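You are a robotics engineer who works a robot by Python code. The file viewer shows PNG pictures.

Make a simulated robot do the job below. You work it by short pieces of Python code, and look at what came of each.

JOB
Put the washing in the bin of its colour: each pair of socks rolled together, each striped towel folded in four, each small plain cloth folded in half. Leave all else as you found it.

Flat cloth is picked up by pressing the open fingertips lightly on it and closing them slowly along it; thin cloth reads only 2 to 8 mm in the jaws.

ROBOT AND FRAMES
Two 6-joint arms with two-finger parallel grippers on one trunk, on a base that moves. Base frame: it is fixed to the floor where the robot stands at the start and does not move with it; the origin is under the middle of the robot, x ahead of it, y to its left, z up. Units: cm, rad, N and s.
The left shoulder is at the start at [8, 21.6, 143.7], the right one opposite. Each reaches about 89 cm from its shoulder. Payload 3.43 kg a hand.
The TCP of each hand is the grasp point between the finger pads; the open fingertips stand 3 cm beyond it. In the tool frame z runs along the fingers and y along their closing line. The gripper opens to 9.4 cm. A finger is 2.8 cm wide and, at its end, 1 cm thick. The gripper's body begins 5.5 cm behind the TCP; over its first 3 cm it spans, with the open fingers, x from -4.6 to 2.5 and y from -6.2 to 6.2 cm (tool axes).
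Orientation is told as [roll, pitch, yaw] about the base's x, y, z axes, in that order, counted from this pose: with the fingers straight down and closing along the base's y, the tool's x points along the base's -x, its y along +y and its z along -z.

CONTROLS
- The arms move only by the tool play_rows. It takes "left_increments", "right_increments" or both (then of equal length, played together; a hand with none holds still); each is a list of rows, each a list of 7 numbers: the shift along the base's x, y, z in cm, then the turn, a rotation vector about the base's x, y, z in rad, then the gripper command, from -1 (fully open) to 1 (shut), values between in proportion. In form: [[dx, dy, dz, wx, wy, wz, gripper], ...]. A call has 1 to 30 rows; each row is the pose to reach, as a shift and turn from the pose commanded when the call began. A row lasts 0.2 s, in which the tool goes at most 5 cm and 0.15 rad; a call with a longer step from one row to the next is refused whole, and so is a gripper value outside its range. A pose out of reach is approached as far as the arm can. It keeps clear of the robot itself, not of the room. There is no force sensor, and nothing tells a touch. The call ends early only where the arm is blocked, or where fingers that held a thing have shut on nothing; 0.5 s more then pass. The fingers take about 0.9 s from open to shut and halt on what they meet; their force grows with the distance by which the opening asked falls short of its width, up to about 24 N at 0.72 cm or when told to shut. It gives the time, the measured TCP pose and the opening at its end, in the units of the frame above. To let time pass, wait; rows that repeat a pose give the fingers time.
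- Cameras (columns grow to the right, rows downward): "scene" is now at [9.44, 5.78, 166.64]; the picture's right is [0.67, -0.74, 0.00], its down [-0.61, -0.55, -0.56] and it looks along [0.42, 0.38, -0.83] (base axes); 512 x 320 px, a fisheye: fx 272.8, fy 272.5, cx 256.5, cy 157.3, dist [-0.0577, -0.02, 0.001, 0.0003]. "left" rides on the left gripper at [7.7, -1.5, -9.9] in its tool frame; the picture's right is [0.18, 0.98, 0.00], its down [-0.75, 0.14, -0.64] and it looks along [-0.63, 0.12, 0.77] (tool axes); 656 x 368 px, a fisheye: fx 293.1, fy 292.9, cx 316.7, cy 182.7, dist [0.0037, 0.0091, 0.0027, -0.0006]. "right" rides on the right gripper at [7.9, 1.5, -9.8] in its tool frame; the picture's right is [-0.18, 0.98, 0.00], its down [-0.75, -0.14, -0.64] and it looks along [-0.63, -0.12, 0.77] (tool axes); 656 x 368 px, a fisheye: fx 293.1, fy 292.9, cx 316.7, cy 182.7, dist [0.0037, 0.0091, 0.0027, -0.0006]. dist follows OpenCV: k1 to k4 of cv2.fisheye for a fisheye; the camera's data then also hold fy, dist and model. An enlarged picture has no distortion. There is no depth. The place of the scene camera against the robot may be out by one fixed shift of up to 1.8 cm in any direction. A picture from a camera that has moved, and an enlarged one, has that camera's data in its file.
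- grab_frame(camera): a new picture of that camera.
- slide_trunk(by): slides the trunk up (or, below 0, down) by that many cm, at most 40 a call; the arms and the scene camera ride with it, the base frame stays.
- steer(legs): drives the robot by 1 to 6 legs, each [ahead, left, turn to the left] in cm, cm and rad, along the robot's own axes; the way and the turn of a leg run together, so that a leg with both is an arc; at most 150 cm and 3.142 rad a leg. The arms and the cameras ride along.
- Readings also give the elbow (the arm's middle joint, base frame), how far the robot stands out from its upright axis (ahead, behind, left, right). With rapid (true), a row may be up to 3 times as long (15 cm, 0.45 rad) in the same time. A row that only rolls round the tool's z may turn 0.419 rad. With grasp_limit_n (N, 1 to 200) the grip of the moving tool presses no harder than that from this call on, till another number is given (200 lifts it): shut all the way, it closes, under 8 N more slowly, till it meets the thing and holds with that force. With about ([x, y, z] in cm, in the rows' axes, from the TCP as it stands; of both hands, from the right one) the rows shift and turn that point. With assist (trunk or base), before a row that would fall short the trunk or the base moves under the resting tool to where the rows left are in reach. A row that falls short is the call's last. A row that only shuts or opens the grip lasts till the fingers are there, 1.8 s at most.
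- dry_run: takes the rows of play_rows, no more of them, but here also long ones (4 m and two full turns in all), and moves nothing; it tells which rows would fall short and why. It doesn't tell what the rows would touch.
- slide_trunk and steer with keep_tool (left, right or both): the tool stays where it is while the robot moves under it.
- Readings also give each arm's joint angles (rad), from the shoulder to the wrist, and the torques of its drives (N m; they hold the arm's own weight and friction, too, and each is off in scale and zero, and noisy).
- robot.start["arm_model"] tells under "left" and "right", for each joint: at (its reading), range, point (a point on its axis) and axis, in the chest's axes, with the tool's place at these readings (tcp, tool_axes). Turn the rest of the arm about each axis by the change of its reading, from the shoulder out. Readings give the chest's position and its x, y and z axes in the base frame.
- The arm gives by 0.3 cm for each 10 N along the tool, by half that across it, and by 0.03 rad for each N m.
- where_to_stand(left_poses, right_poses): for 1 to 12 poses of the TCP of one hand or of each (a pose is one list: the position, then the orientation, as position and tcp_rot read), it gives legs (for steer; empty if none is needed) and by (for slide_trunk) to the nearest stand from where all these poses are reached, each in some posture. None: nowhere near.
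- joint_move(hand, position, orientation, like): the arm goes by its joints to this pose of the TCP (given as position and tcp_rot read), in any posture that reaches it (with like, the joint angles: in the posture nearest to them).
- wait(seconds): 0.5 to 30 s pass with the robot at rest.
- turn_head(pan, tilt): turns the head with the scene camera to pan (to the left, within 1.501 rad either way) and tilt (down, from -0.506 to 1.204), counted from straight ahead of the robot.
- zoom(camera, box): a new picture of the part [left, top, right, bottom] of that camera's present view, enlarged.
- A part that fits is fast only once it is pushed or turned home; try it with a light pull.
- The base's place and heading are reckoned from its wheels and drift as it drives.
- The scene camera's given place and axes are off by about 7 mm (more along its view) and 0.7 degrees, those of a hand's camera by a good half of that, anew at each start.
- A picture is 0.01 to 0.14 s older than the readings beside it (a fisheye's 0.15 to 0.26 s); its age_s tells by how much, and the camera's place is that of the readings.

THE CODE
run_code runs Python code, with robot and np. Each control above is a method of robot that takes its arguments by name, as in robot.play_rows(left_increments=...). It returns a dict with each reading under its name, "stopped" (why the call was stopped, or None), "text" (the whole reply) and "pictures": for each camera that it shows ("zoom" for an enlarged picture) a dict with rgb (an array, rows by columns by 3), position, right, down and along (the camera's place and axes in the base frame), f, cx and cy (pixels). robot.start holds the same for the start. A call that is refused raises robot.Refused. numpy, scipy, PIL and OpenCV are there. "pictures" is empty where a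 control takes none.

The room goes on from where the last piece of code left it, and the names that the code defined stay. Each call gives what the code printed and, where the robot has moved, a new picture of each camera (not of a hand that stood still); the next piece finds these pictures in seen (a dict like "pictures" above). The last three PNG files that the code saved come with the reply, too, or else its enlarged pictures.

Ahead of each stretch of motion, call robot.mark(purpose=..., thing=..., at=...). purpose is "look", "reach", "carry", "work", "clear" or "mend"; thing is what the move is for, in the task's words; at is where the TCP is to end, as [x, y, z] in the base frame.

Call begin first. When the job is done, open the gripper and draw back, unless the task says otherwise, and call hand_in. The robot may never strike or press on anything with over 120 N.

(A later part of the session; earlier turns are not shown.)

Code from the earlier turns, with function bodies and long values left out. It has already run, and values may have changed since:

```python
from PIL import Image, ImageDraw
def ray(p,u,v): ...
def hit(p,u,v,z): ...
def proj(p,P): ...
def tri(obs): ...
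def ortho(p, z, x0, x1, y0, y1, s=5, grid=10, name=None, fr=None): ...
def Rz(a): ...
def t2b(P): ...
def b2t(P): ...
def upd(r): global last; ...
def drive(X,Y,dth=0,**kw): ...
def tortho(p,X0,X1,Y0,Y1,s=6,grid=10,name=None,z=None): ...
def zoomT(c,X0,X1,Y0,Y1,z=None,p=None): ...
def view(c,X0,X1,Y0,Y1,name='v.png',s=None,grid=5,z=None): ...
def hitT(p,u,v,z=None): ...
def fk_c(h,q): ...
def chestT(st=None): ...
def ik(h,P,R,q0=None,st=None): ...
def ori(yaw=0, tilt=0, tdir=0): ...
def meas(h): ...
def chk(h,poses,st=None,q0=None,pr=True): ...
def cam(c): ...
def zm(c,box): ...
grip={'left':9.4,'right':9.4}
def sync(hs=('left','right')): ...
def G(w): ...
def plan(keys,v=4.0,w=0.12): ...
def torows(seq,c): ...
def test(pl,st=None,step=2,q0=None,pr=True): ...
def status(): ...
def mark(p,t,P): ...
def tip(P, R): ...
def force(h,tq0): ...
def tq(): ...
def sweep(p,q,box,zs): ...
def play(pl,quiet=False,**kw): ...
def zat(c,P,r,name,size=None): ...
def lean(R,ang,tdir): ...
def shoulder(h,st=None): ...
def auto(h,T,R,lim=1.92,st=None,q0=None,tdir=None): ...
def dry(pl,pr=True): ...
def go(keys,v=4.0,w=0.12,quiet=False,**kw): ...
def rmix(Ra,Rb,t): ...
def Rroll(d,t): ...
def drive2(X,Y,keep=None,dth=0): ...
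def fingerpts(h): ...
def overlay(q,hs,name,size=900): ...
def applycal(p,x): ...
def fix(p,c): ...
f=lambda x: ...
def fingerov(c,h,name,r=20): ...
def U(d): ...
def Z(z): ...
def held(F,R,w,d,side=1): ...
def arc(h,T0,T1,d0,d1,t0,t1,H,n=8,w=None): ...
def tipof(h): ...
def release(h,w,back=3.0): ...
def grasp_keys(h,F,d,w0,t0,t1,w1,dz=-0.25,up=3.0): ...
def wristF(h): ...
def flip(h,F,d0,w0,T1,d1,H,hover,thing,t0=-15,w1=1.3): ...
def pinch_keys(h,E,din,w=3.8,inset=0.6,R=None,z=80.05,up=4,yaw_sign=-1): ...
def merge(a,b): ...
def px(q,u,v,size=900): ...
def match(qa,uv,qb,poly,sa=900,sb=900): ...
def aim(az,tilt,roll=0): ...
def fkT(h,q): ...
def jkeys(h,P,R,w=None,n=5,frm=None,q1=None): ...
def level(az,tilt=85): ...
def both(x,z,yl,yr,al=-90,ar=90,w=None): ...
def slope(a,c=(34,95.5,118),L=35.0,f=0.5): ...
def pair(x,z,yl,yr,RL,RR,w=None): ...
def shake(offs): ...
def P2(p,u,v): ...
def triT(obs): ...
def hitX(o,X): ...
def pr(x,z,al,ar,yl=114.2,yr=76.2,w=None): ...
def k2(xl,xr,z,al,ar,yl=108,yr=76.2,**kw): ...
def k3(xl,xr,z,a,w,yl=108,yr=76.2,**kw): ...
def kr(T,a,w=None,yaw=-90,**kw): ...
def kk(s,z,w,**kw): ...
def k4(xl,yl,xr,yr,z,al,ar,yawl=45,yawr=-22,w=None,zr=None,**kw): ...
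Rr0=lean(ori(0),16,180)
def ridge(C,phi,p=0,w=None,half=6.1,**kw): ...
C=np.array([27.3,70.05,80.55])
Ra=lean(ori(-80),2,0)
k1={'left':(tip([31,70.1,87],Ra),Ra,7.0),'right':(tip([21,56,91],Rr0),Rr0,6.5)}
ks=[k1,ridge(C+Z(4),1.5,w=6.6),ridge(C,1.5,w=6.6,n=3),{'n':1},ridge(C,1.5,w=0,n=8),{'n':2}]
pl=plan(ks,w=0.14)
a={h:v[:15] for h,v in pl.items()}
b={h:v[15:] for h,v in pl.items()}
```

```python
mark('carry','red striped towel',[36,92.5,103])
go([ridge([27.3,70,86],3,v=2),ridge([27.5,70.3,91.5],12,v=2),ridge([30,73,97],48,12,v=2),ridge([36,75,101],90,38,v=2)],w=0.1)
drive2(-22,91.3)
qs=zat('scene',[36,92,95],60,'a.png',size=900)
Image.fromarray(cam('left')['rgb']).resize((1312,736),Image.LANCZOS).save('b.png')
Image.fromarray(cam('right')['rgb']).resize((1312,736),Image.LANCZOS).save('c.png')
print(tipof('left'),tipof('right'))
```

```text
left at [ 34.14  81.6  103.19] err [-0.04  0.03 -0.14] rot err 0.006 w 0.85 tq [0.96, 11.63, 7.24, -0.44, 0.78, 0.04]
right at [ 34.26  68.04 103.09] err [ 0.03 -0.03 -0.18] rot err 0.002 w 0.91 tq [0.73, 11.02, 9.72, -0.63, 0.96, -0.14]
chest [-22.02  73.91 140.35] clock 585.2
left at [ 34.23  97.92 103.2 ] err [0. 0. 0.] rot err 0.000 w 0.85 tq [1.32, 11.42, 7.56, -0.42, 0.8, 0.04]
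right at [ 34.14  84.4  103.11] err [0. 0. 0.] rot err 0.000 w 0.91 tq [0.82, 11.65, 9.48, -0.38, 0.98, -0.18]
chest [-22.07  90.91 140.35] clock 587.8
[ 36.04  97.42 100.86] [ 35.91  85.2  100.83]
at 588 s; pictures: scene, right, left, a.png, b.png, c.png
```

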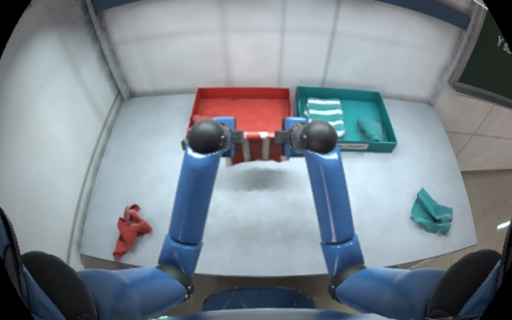

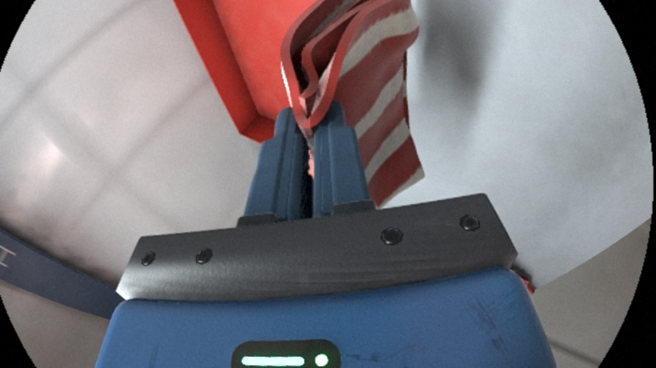

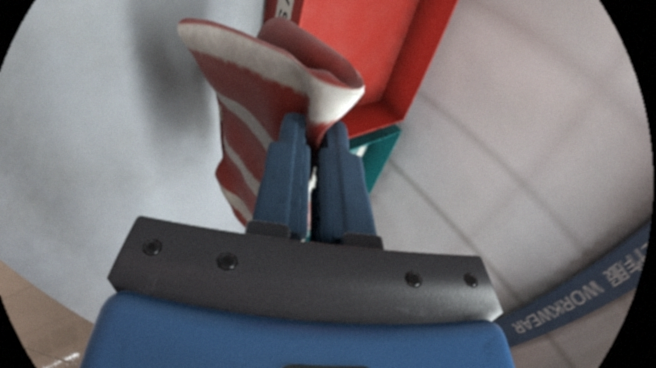

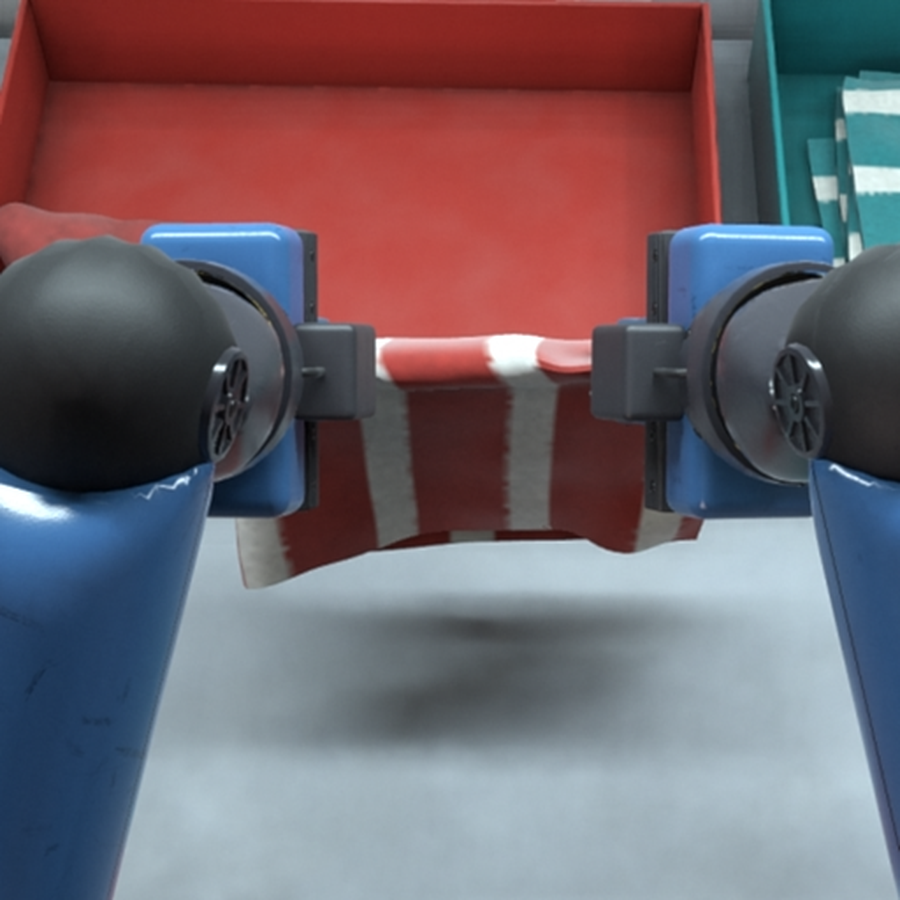

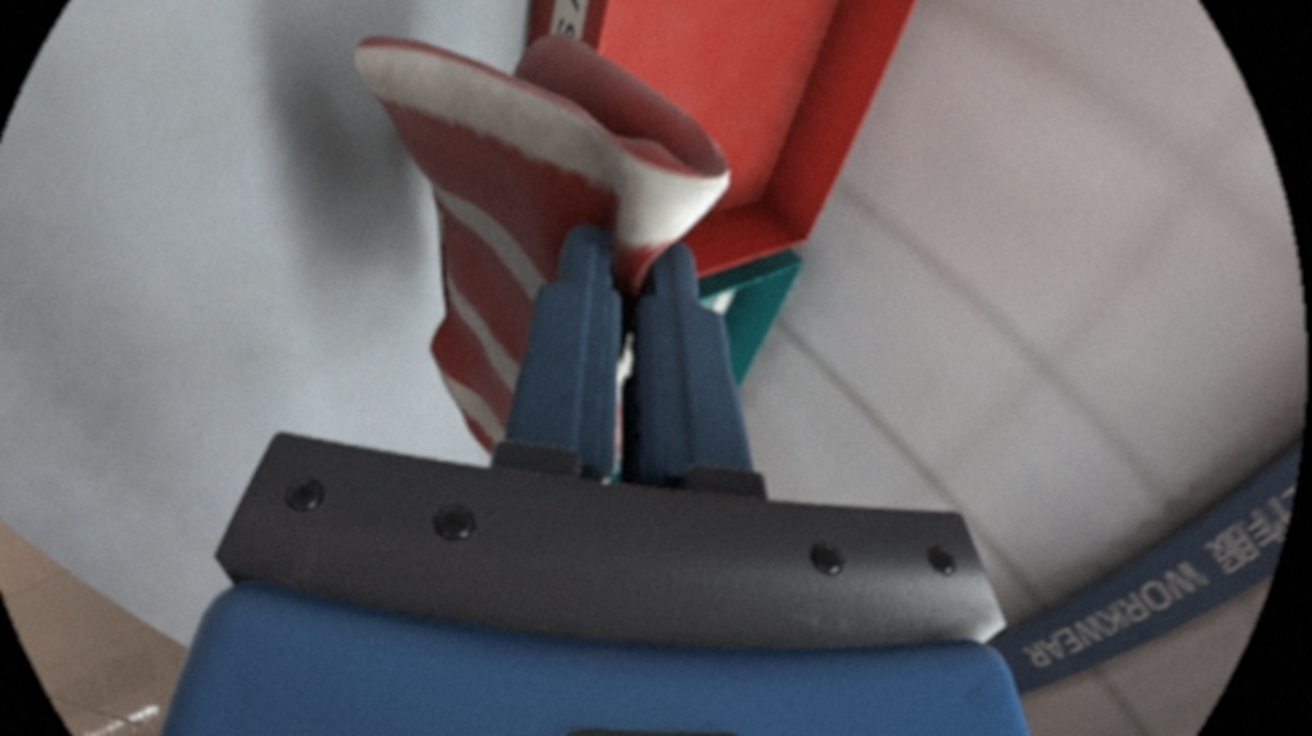

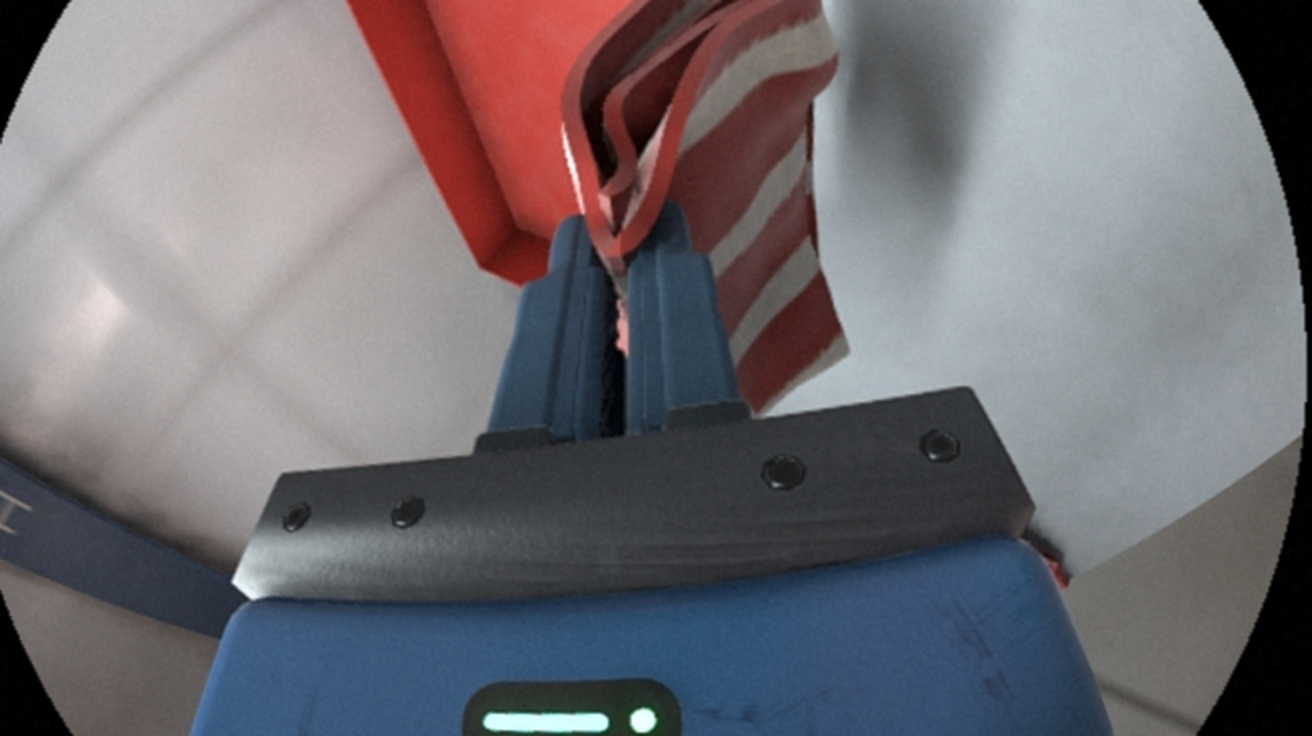

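```python
print('rim far right',np.round(hitT(*px(qs,709,4),z=87.1),1),'floor',np.round(hitT(*px(qs,692,90),z=80.3),1),np.round(hitT(*px(qs,48,80),z=80.3),1))
mark('carry','red striped towel',[68,92,96])
go([ridge([46,91.8,102],90,48,v=3),ridge([57,92,100],90,56,v=3)])
upd(robot.slide_trunk(by=-21,keep_tool='both'));sync()
for X in (71,72,73):
    k=ridge([X,92,93],90,68);print(X,[(np.round(ik(h,k[h][0],k[h][1])[0][[3,5]],2),round(ik(h,k[h][0],k[h][1])[1],1)) for h in('left','right')])
go([ridge([64,92,96],90,62,v=2),ridge([70,92,94.3],90,66,v=2)])
qs=zat('scene',[68,92,88],40,'a.png',size=900)
Image.fromarray(cam('left')['rgb']).resize((1312,736),Image.LANCZOS).save('b.png')
Image.fromarray(cam('right')['rgb']).resize((1312,736),Image.LANCZOS).save('c.png')
```

```text
rim far right [71.4 77.9 87.1] floor [71.7 78.2 80.3] [ 72.8 115.6  80.3]
left at [ 54.57  98.68 101.7 ] err [0.03 0.11 0.04] rot err 0.008 w 0.84 tq [0.94, 17.66, 8.69, -0.2, 1.18, -0.03]
right at [ 54.57  85.21 101.66] err [-0.04  0.14  0.05] rot err 0.001 w 0.89 tq [0.62, 18.7, 11.05, -0.29, 1.43, -0.05]
chest [-22.03  91.06 140.35] clock 589.9
71 [(array([ 0.66, -0.46]), np.float64(0.0)), (array([ 0.54, -0.41]), np.float64(0.0))]
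72 [(array([ 0.51, -0.39]), np.float64(0.0)), (array([ 0.22, -0.26]), np.float64(0.0))]
73 [(array([ 0.22, -0.23]), np.float64(0.2)), (array([ 0.22, -0.26]), np.float64(1.0))]
left at [67.24 98.56 95.48] err [-0.05 -0.01 -0.03] rot err 0.003 w 0.82 tq [1.2, 22.99, 8.92, -0.25, 1.25, -0.03]
right at [67.33 85.09 95.47] err [-0.04  0.02 -0.  ] rot err 0.003 w 0.88 tq [0.88, 25.2, 10.98, -0.18, 1.54, -0.05]
chest [-22.1   91.06 119.45] clock 596.1
at 596 s; pictures: scene, right, left, a.png, b.png, c.png
```

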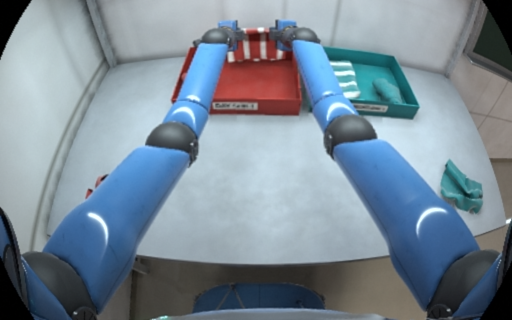

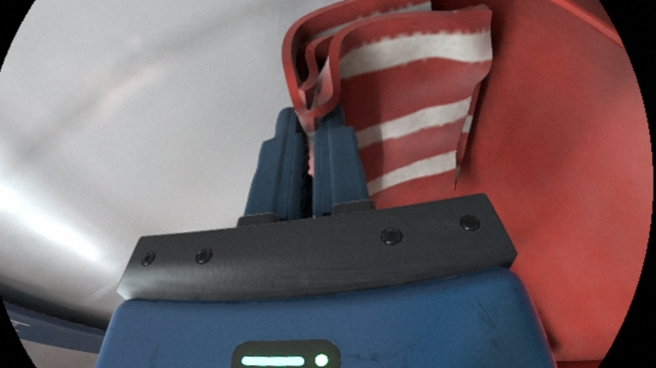

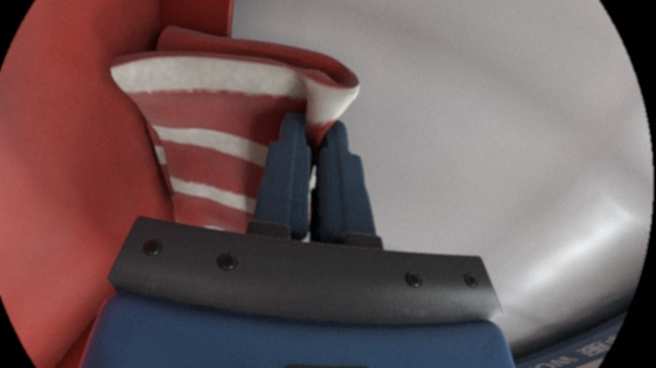

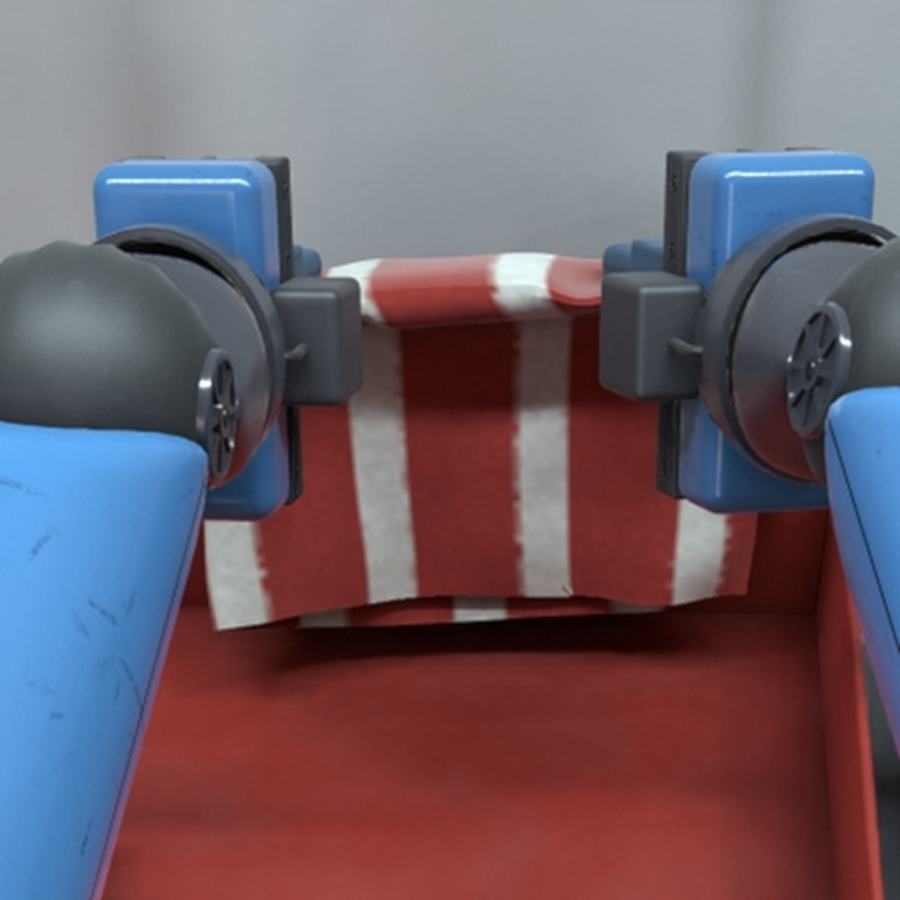

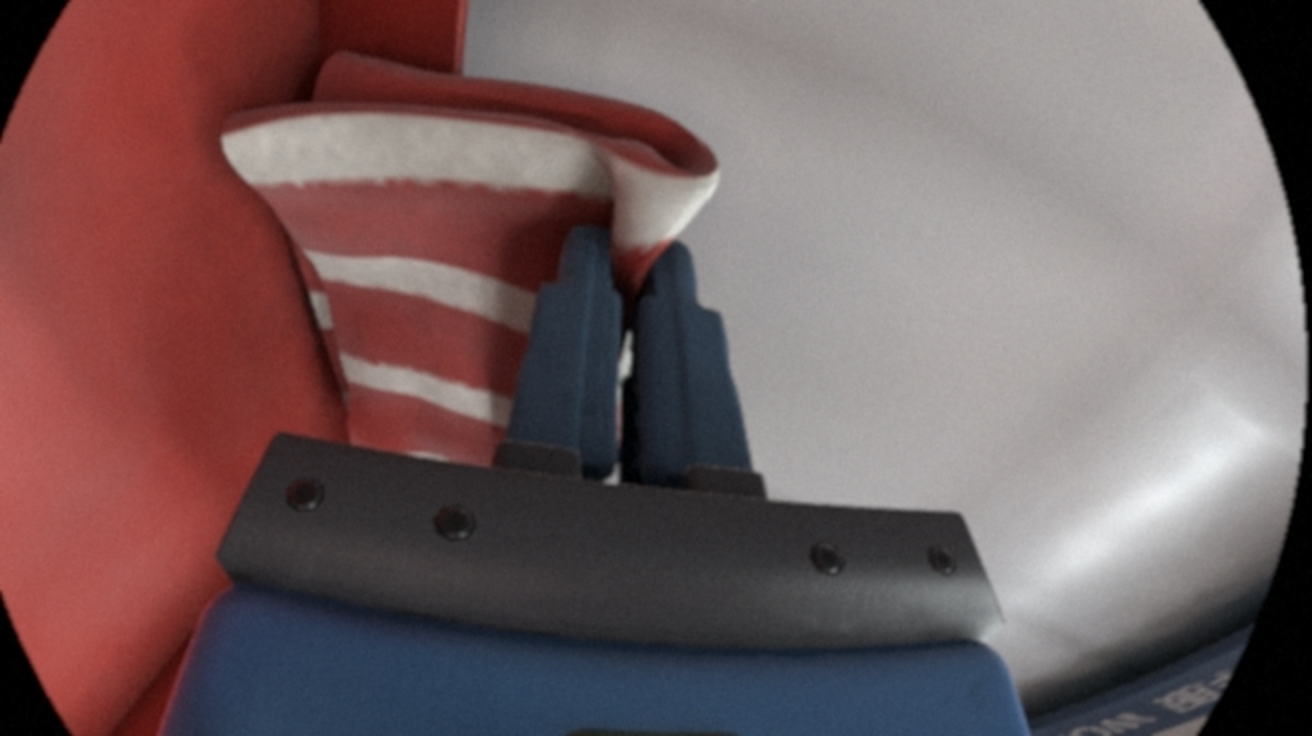

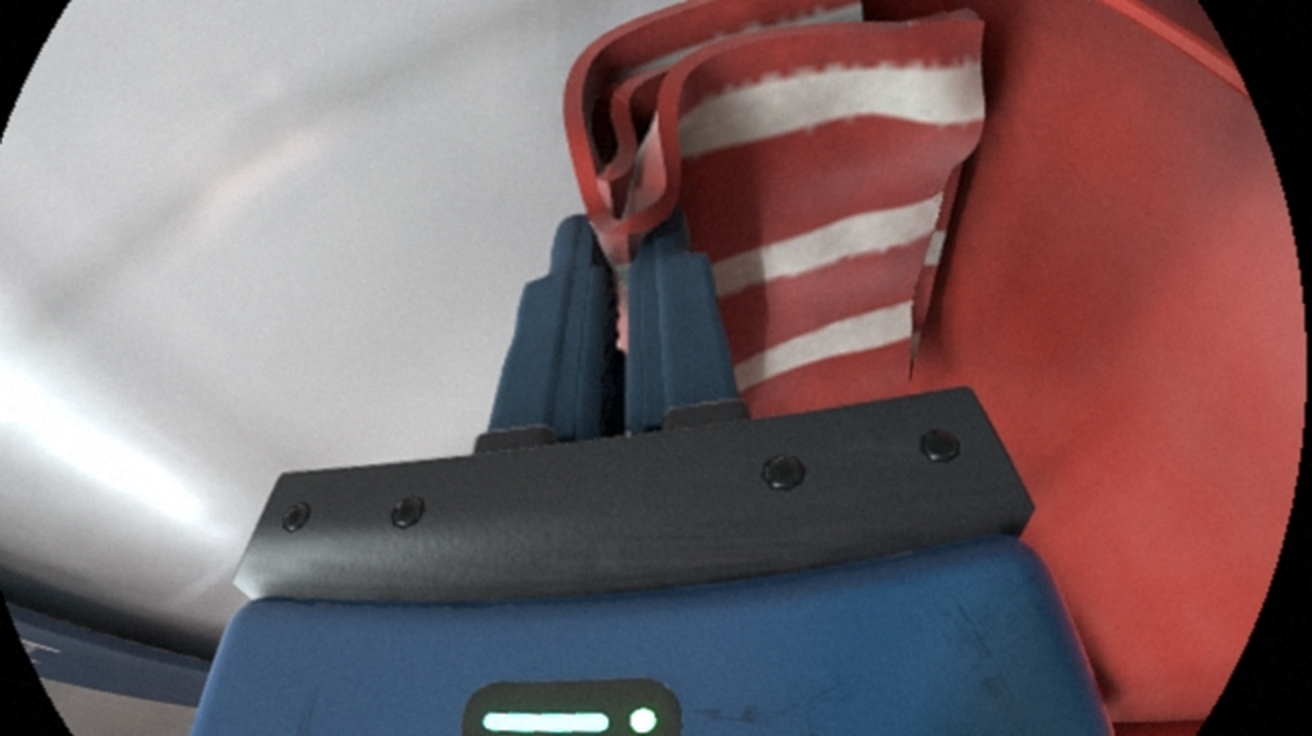

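```python
q2=zm('right',[370,0,510,90]);Image.fromarray(q2['rgb']).resize((900,900),Image.LANCZOS).save('c.png');print(q2['rgb'].shape)
qs2=zat('scene',[71,81,85],14,'a.png',size=800)
pR=cam('right')
for P in ([71.4,78,87.1],[71.5,82,87.1],[71.7,90,87.1],[71.6,82,80.3]): print(P,np.round(proj(pR,t2b(P))[0]*2))
```

```text
(656, 656, 3)
[71.4, 78, 87.1] [ 814. -128.]
[71.5, 82, 87.1] [815.  15.]
[71.7, 90, 87.1] [806. 223.]
[71.6, 82, 80.3] [966. -23.]
at 596 s; pictures: c.png, a.png
```

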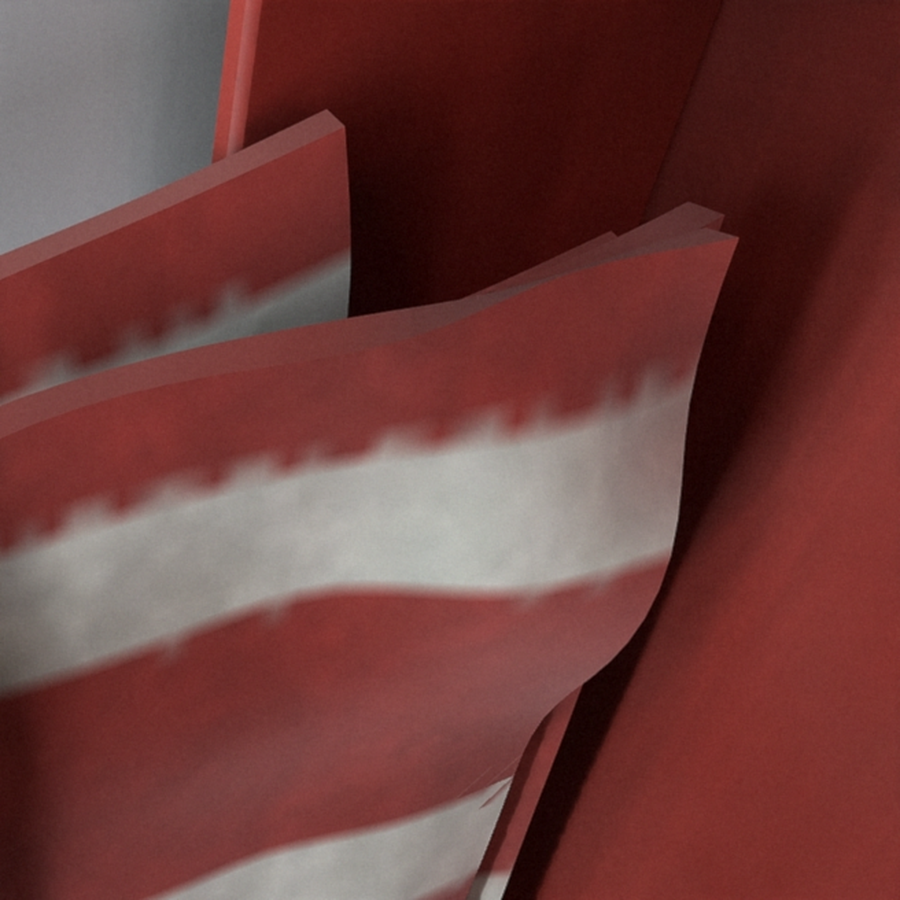

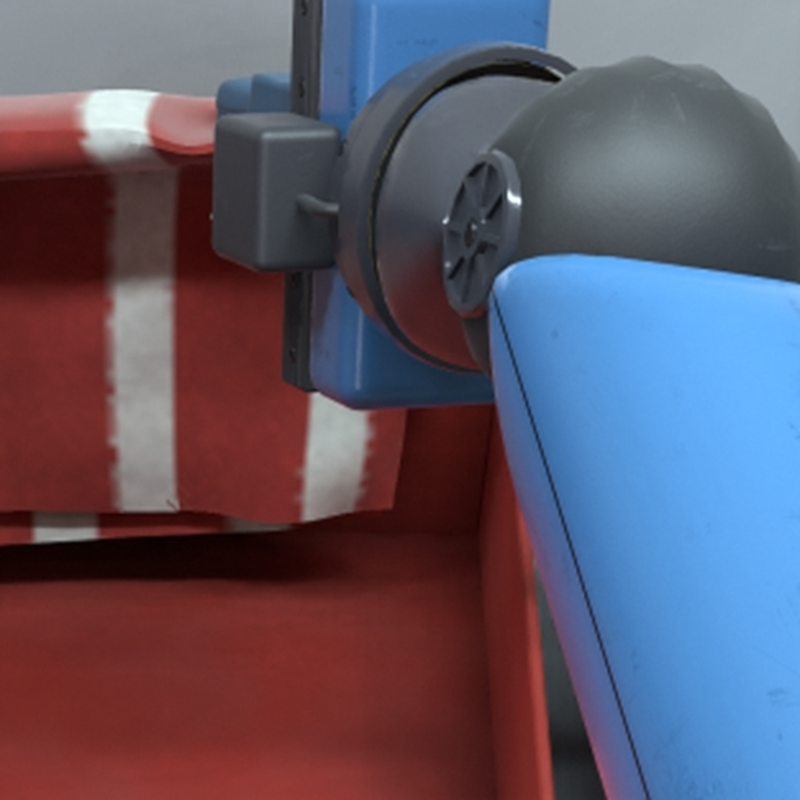

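```python
mark('carry','red striped towel',[59,92,88])
go([ridge([70.6,92,92],90,66,v=1.2),ridge([68.3,92,89.8],90,60,v=1.2),ridge([64.5,92,87.2],90,52,v=1.5),ridge([60.8,92,85],90,44,v=1.5)])
qs=zat('scene',[64,92,84],40,'a.png',size=900)
Image.fromarray(cam('left')['rgb']).resize((1312,736),Image.LANCZOS).save('b.png')
Image.fromarray(cam('right')['rgb']).resize((1312,736),Image.LANCZOS).save('c.png')
```

```text
left at [58.68 98.55 87.05] err [-0.06 -0.02 -0.08] rot err 0.011 w 0.81 tq [1.3, 21.32, 7.72, -0.2, 0.86, -0.03]
right at [58.76 85.08 86.99] err [-0.04  0.01 -0.08] rot err 0.010 w 0.85 tq [0.62, 22.6, 9.69, -0.14, 1.07, -0.03]
chest [-22.05  91.05 119.45] clock 598.9
at 599 s; pictures: scene, right, left, a.png, b.png, c.png
```

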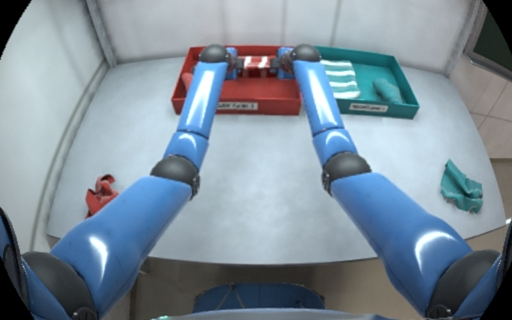

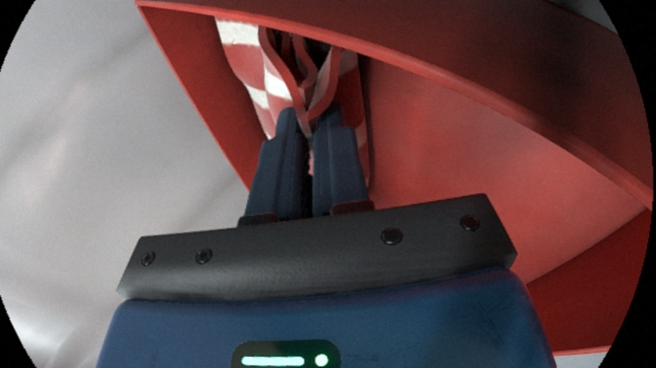

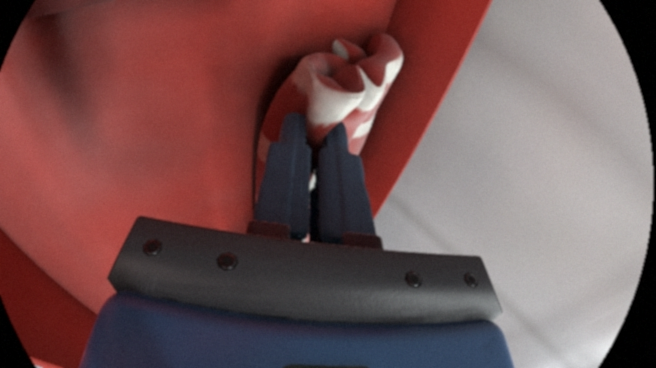

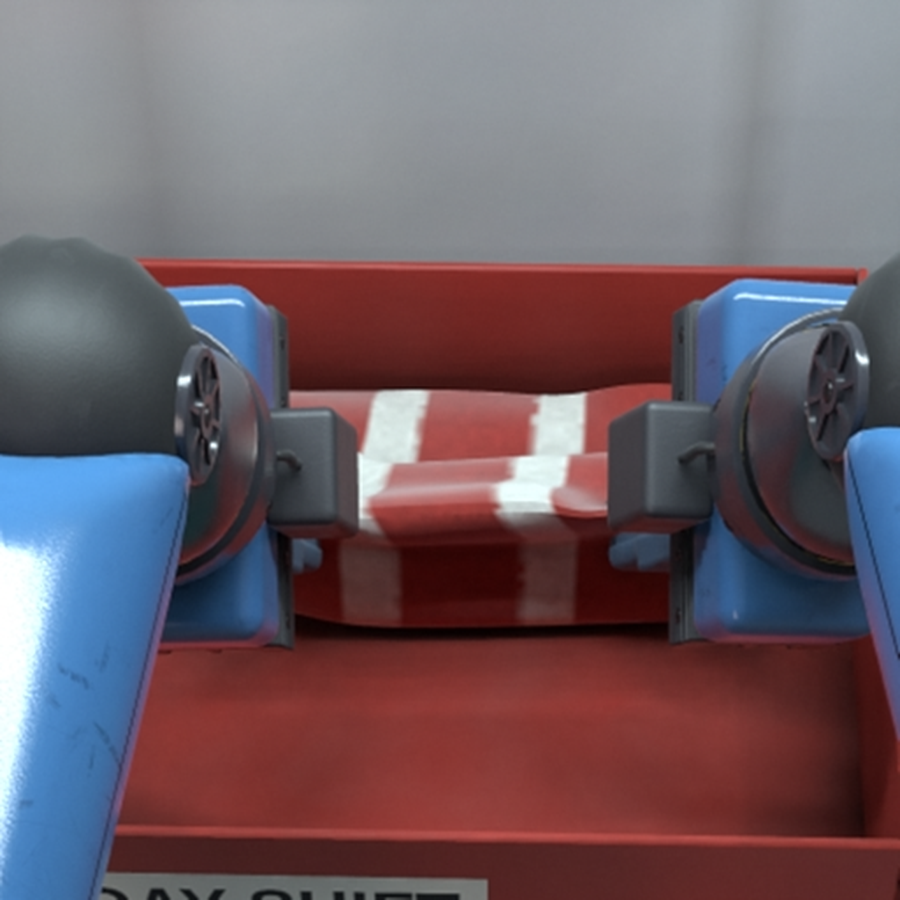

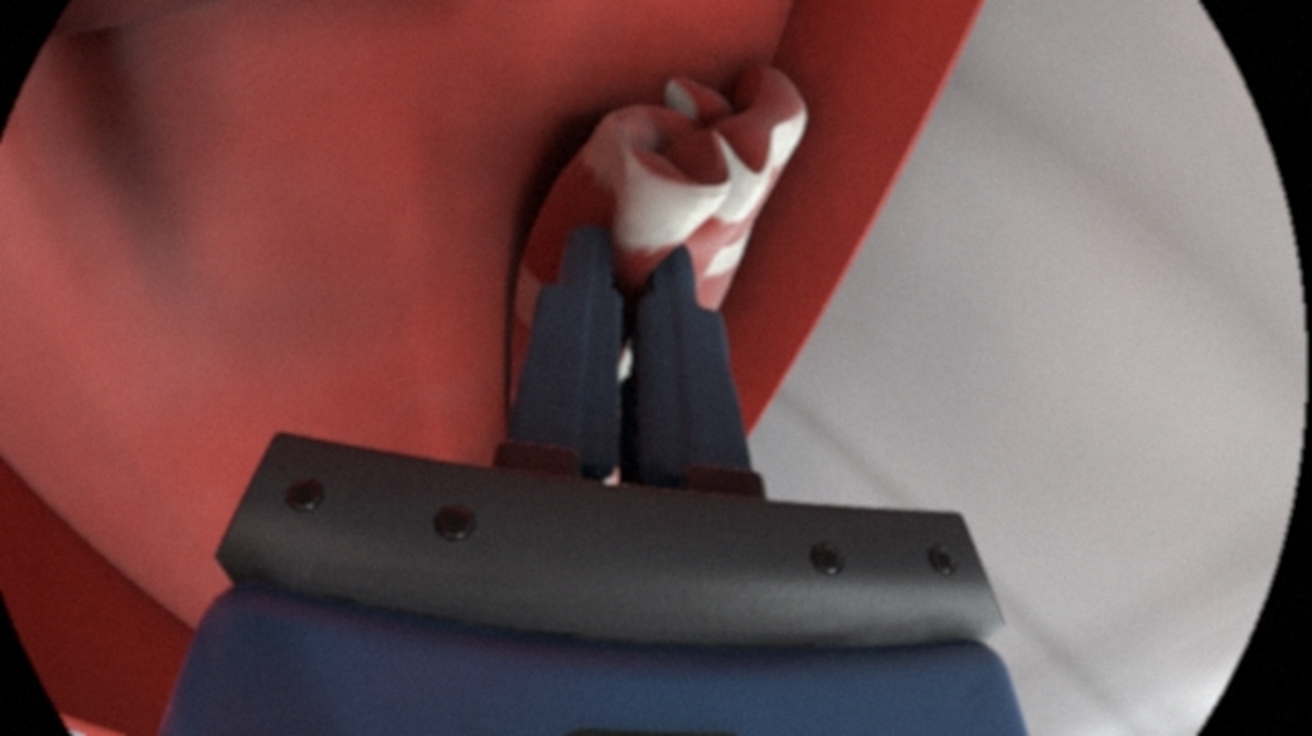

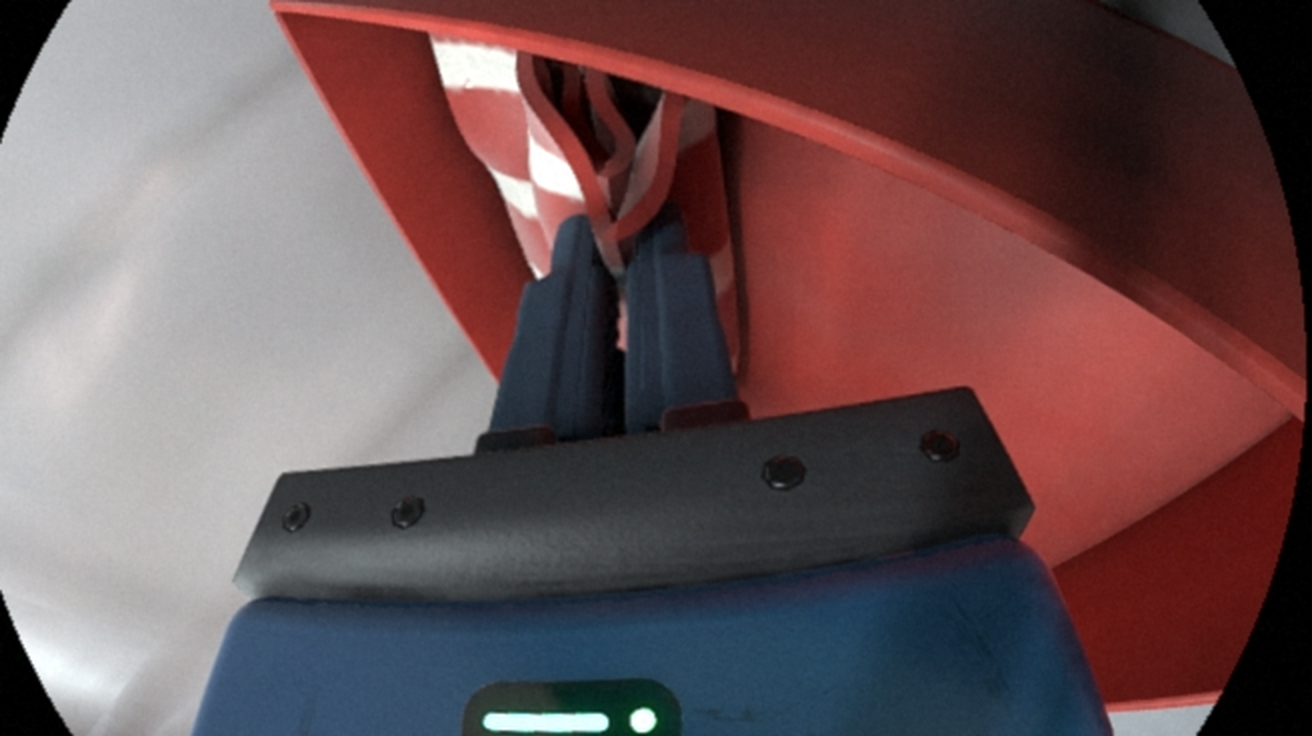

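```python
go([ridge([58,92,84.8],90,44,v=1.2)])
pL=cam('left');Image.fromarray(pL['rgb']).resize((1312,736),Image.LANCZOS).save('b.png')
qs=zat('scene',[64,92,84],40,'a.png',size=900)
```

```text
left at [55.87 98.52 86.84] err [-0.07 -0.05 -0.09] rot err 0.010 w 0.81 tq [1.34, 19.84, 7.93, 0.03, 0.76, -0.02]
right at [56.01 85.09 86.85] err [ 0.01  0.02 -0.02] rot err 0.003 w 0.85 tq [0.58, 21.47, 9.54, -0.02, 0.94, -0.05]
chest [-22.05  91.06 119.45] clock 600.1
at 600 s; pictures: scene, right, left, b.png, a.png
```

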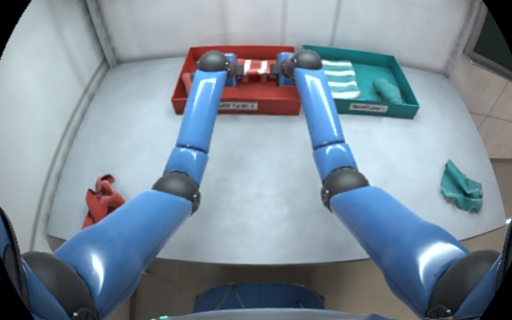

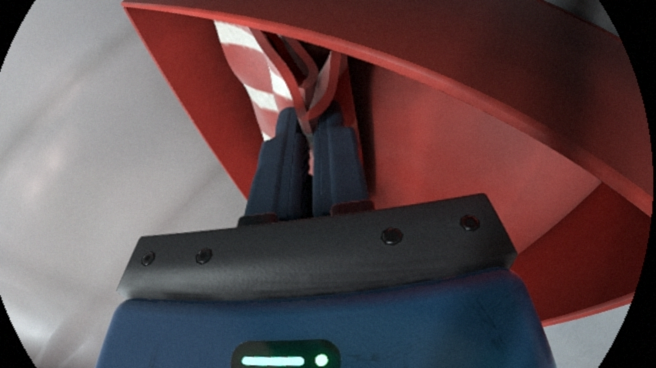

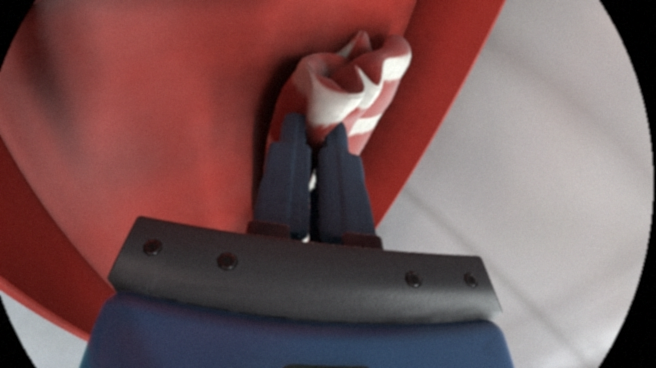

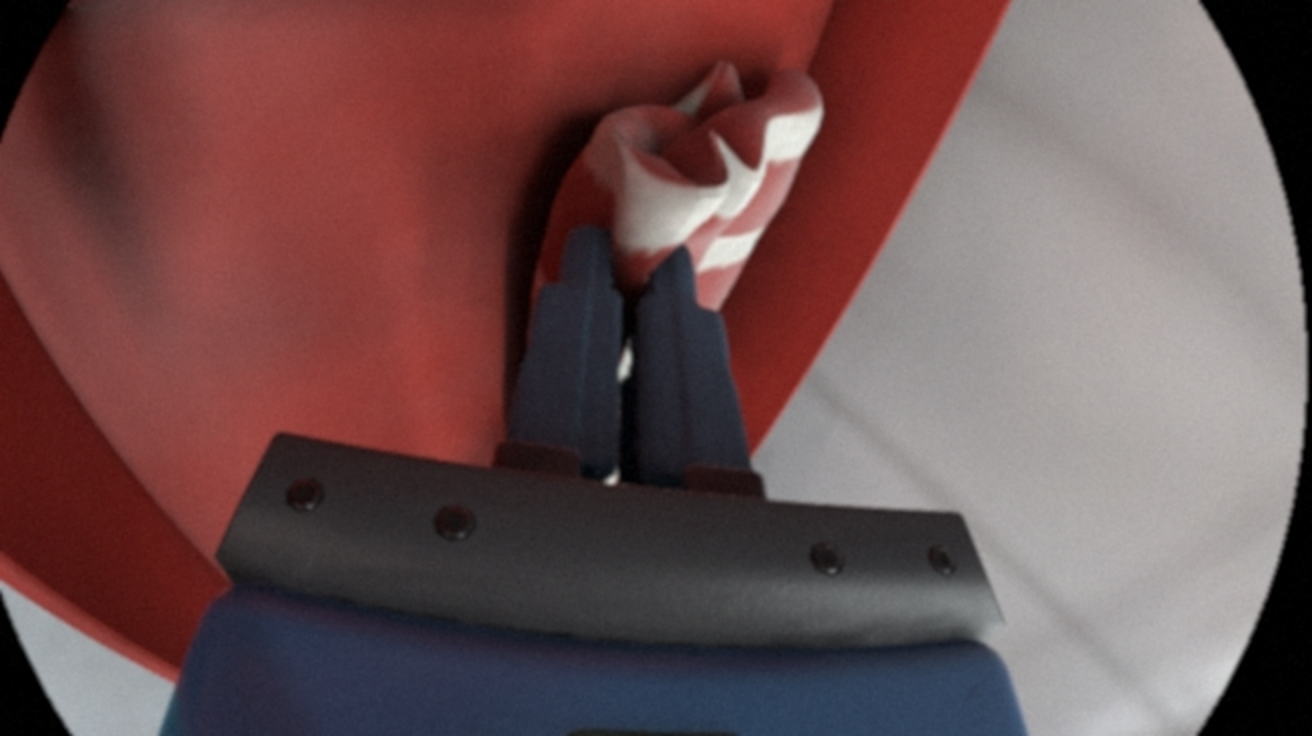

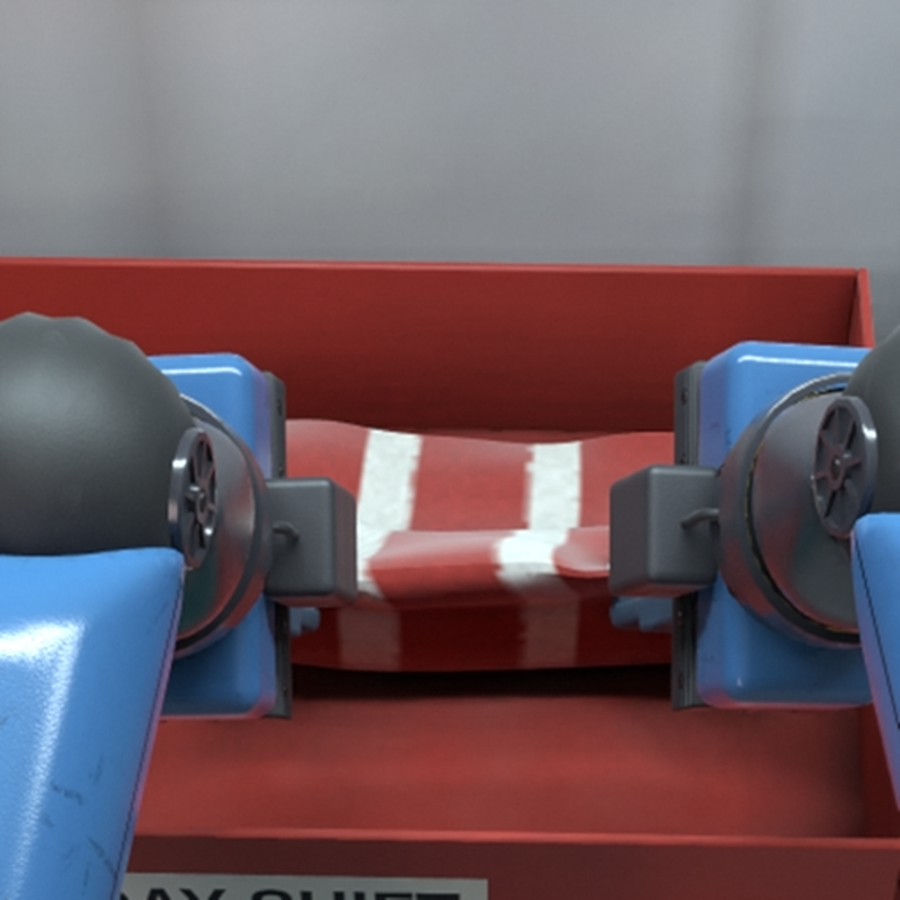

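```python
mark('clear','red striped towel',[36,92,100])
go([ridge([58,92,84.8],90,44,w=3.4,n=3),{'n':1},ridge([53.5,92,90.5],90,44,w=3.4,v=2,half=7),ridge([44,92,97],90,46,w=4.5,v=3,half=13)])
upd(robot.slide_trunk(by=21));sync()
qs=zat('scene',[62,94,83],34,'a.png',size=900)
```

```text
left at [ 41.77 105.42  99.  ] err [-0.09 -0.04 -0.06] rot err 0.006 w 4.51 tq [0.51, 15.56, 5.67, 0.05, 0.92, -0.08]
right at [41.88 78.12 98.94] err [-0.05 -0.05 -0.06] rot err 0.006 w 4.55 tq [-0.03, 16.67, 7.13, 0.03, 1.12, -0.07]
chest [-22.12  91.06 119.45] clock 603.9
at 607 s; pictures: scene, right, left, a.png
```

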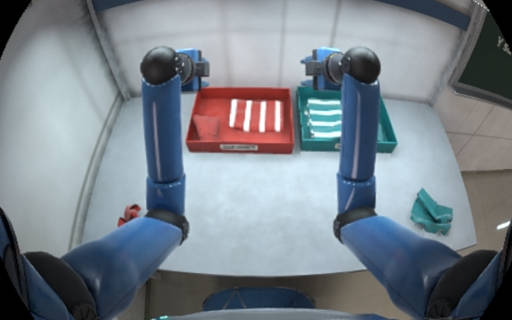

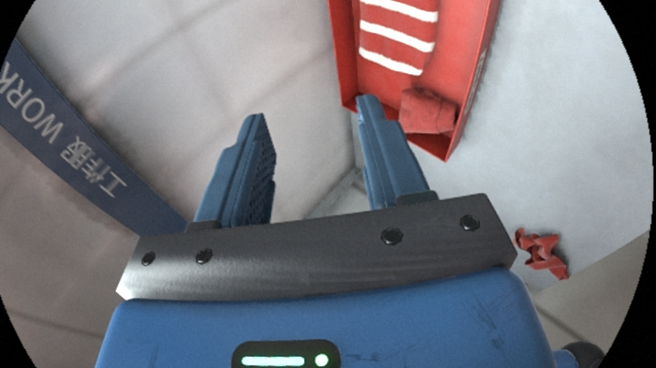

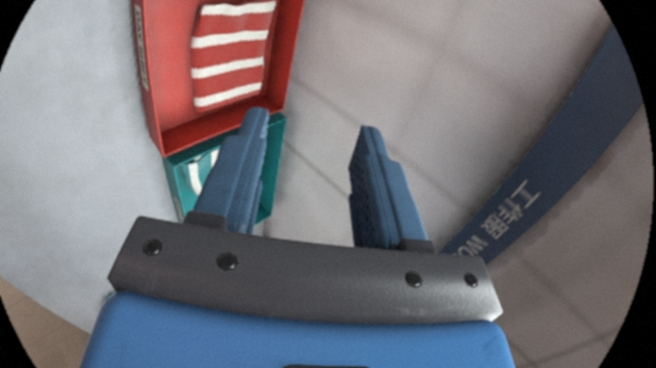

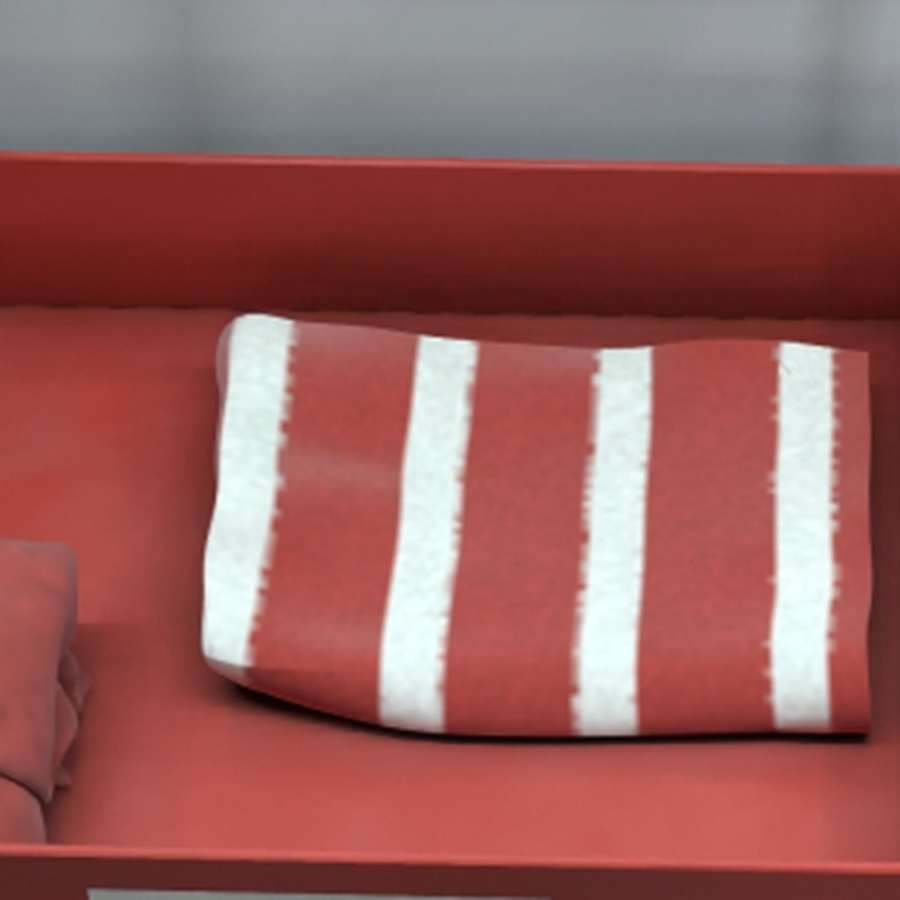

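```python
q1=zat('right',[63,84,82],50,'a.png',size=800)
q2=zat('left',[63,101,82],50,'b.png',size=800)
q3=zat('right',[12,133,81],45,'c.png',size=900)
```

```text
at 607 s; pictures: a.png, b.png, c.png
```

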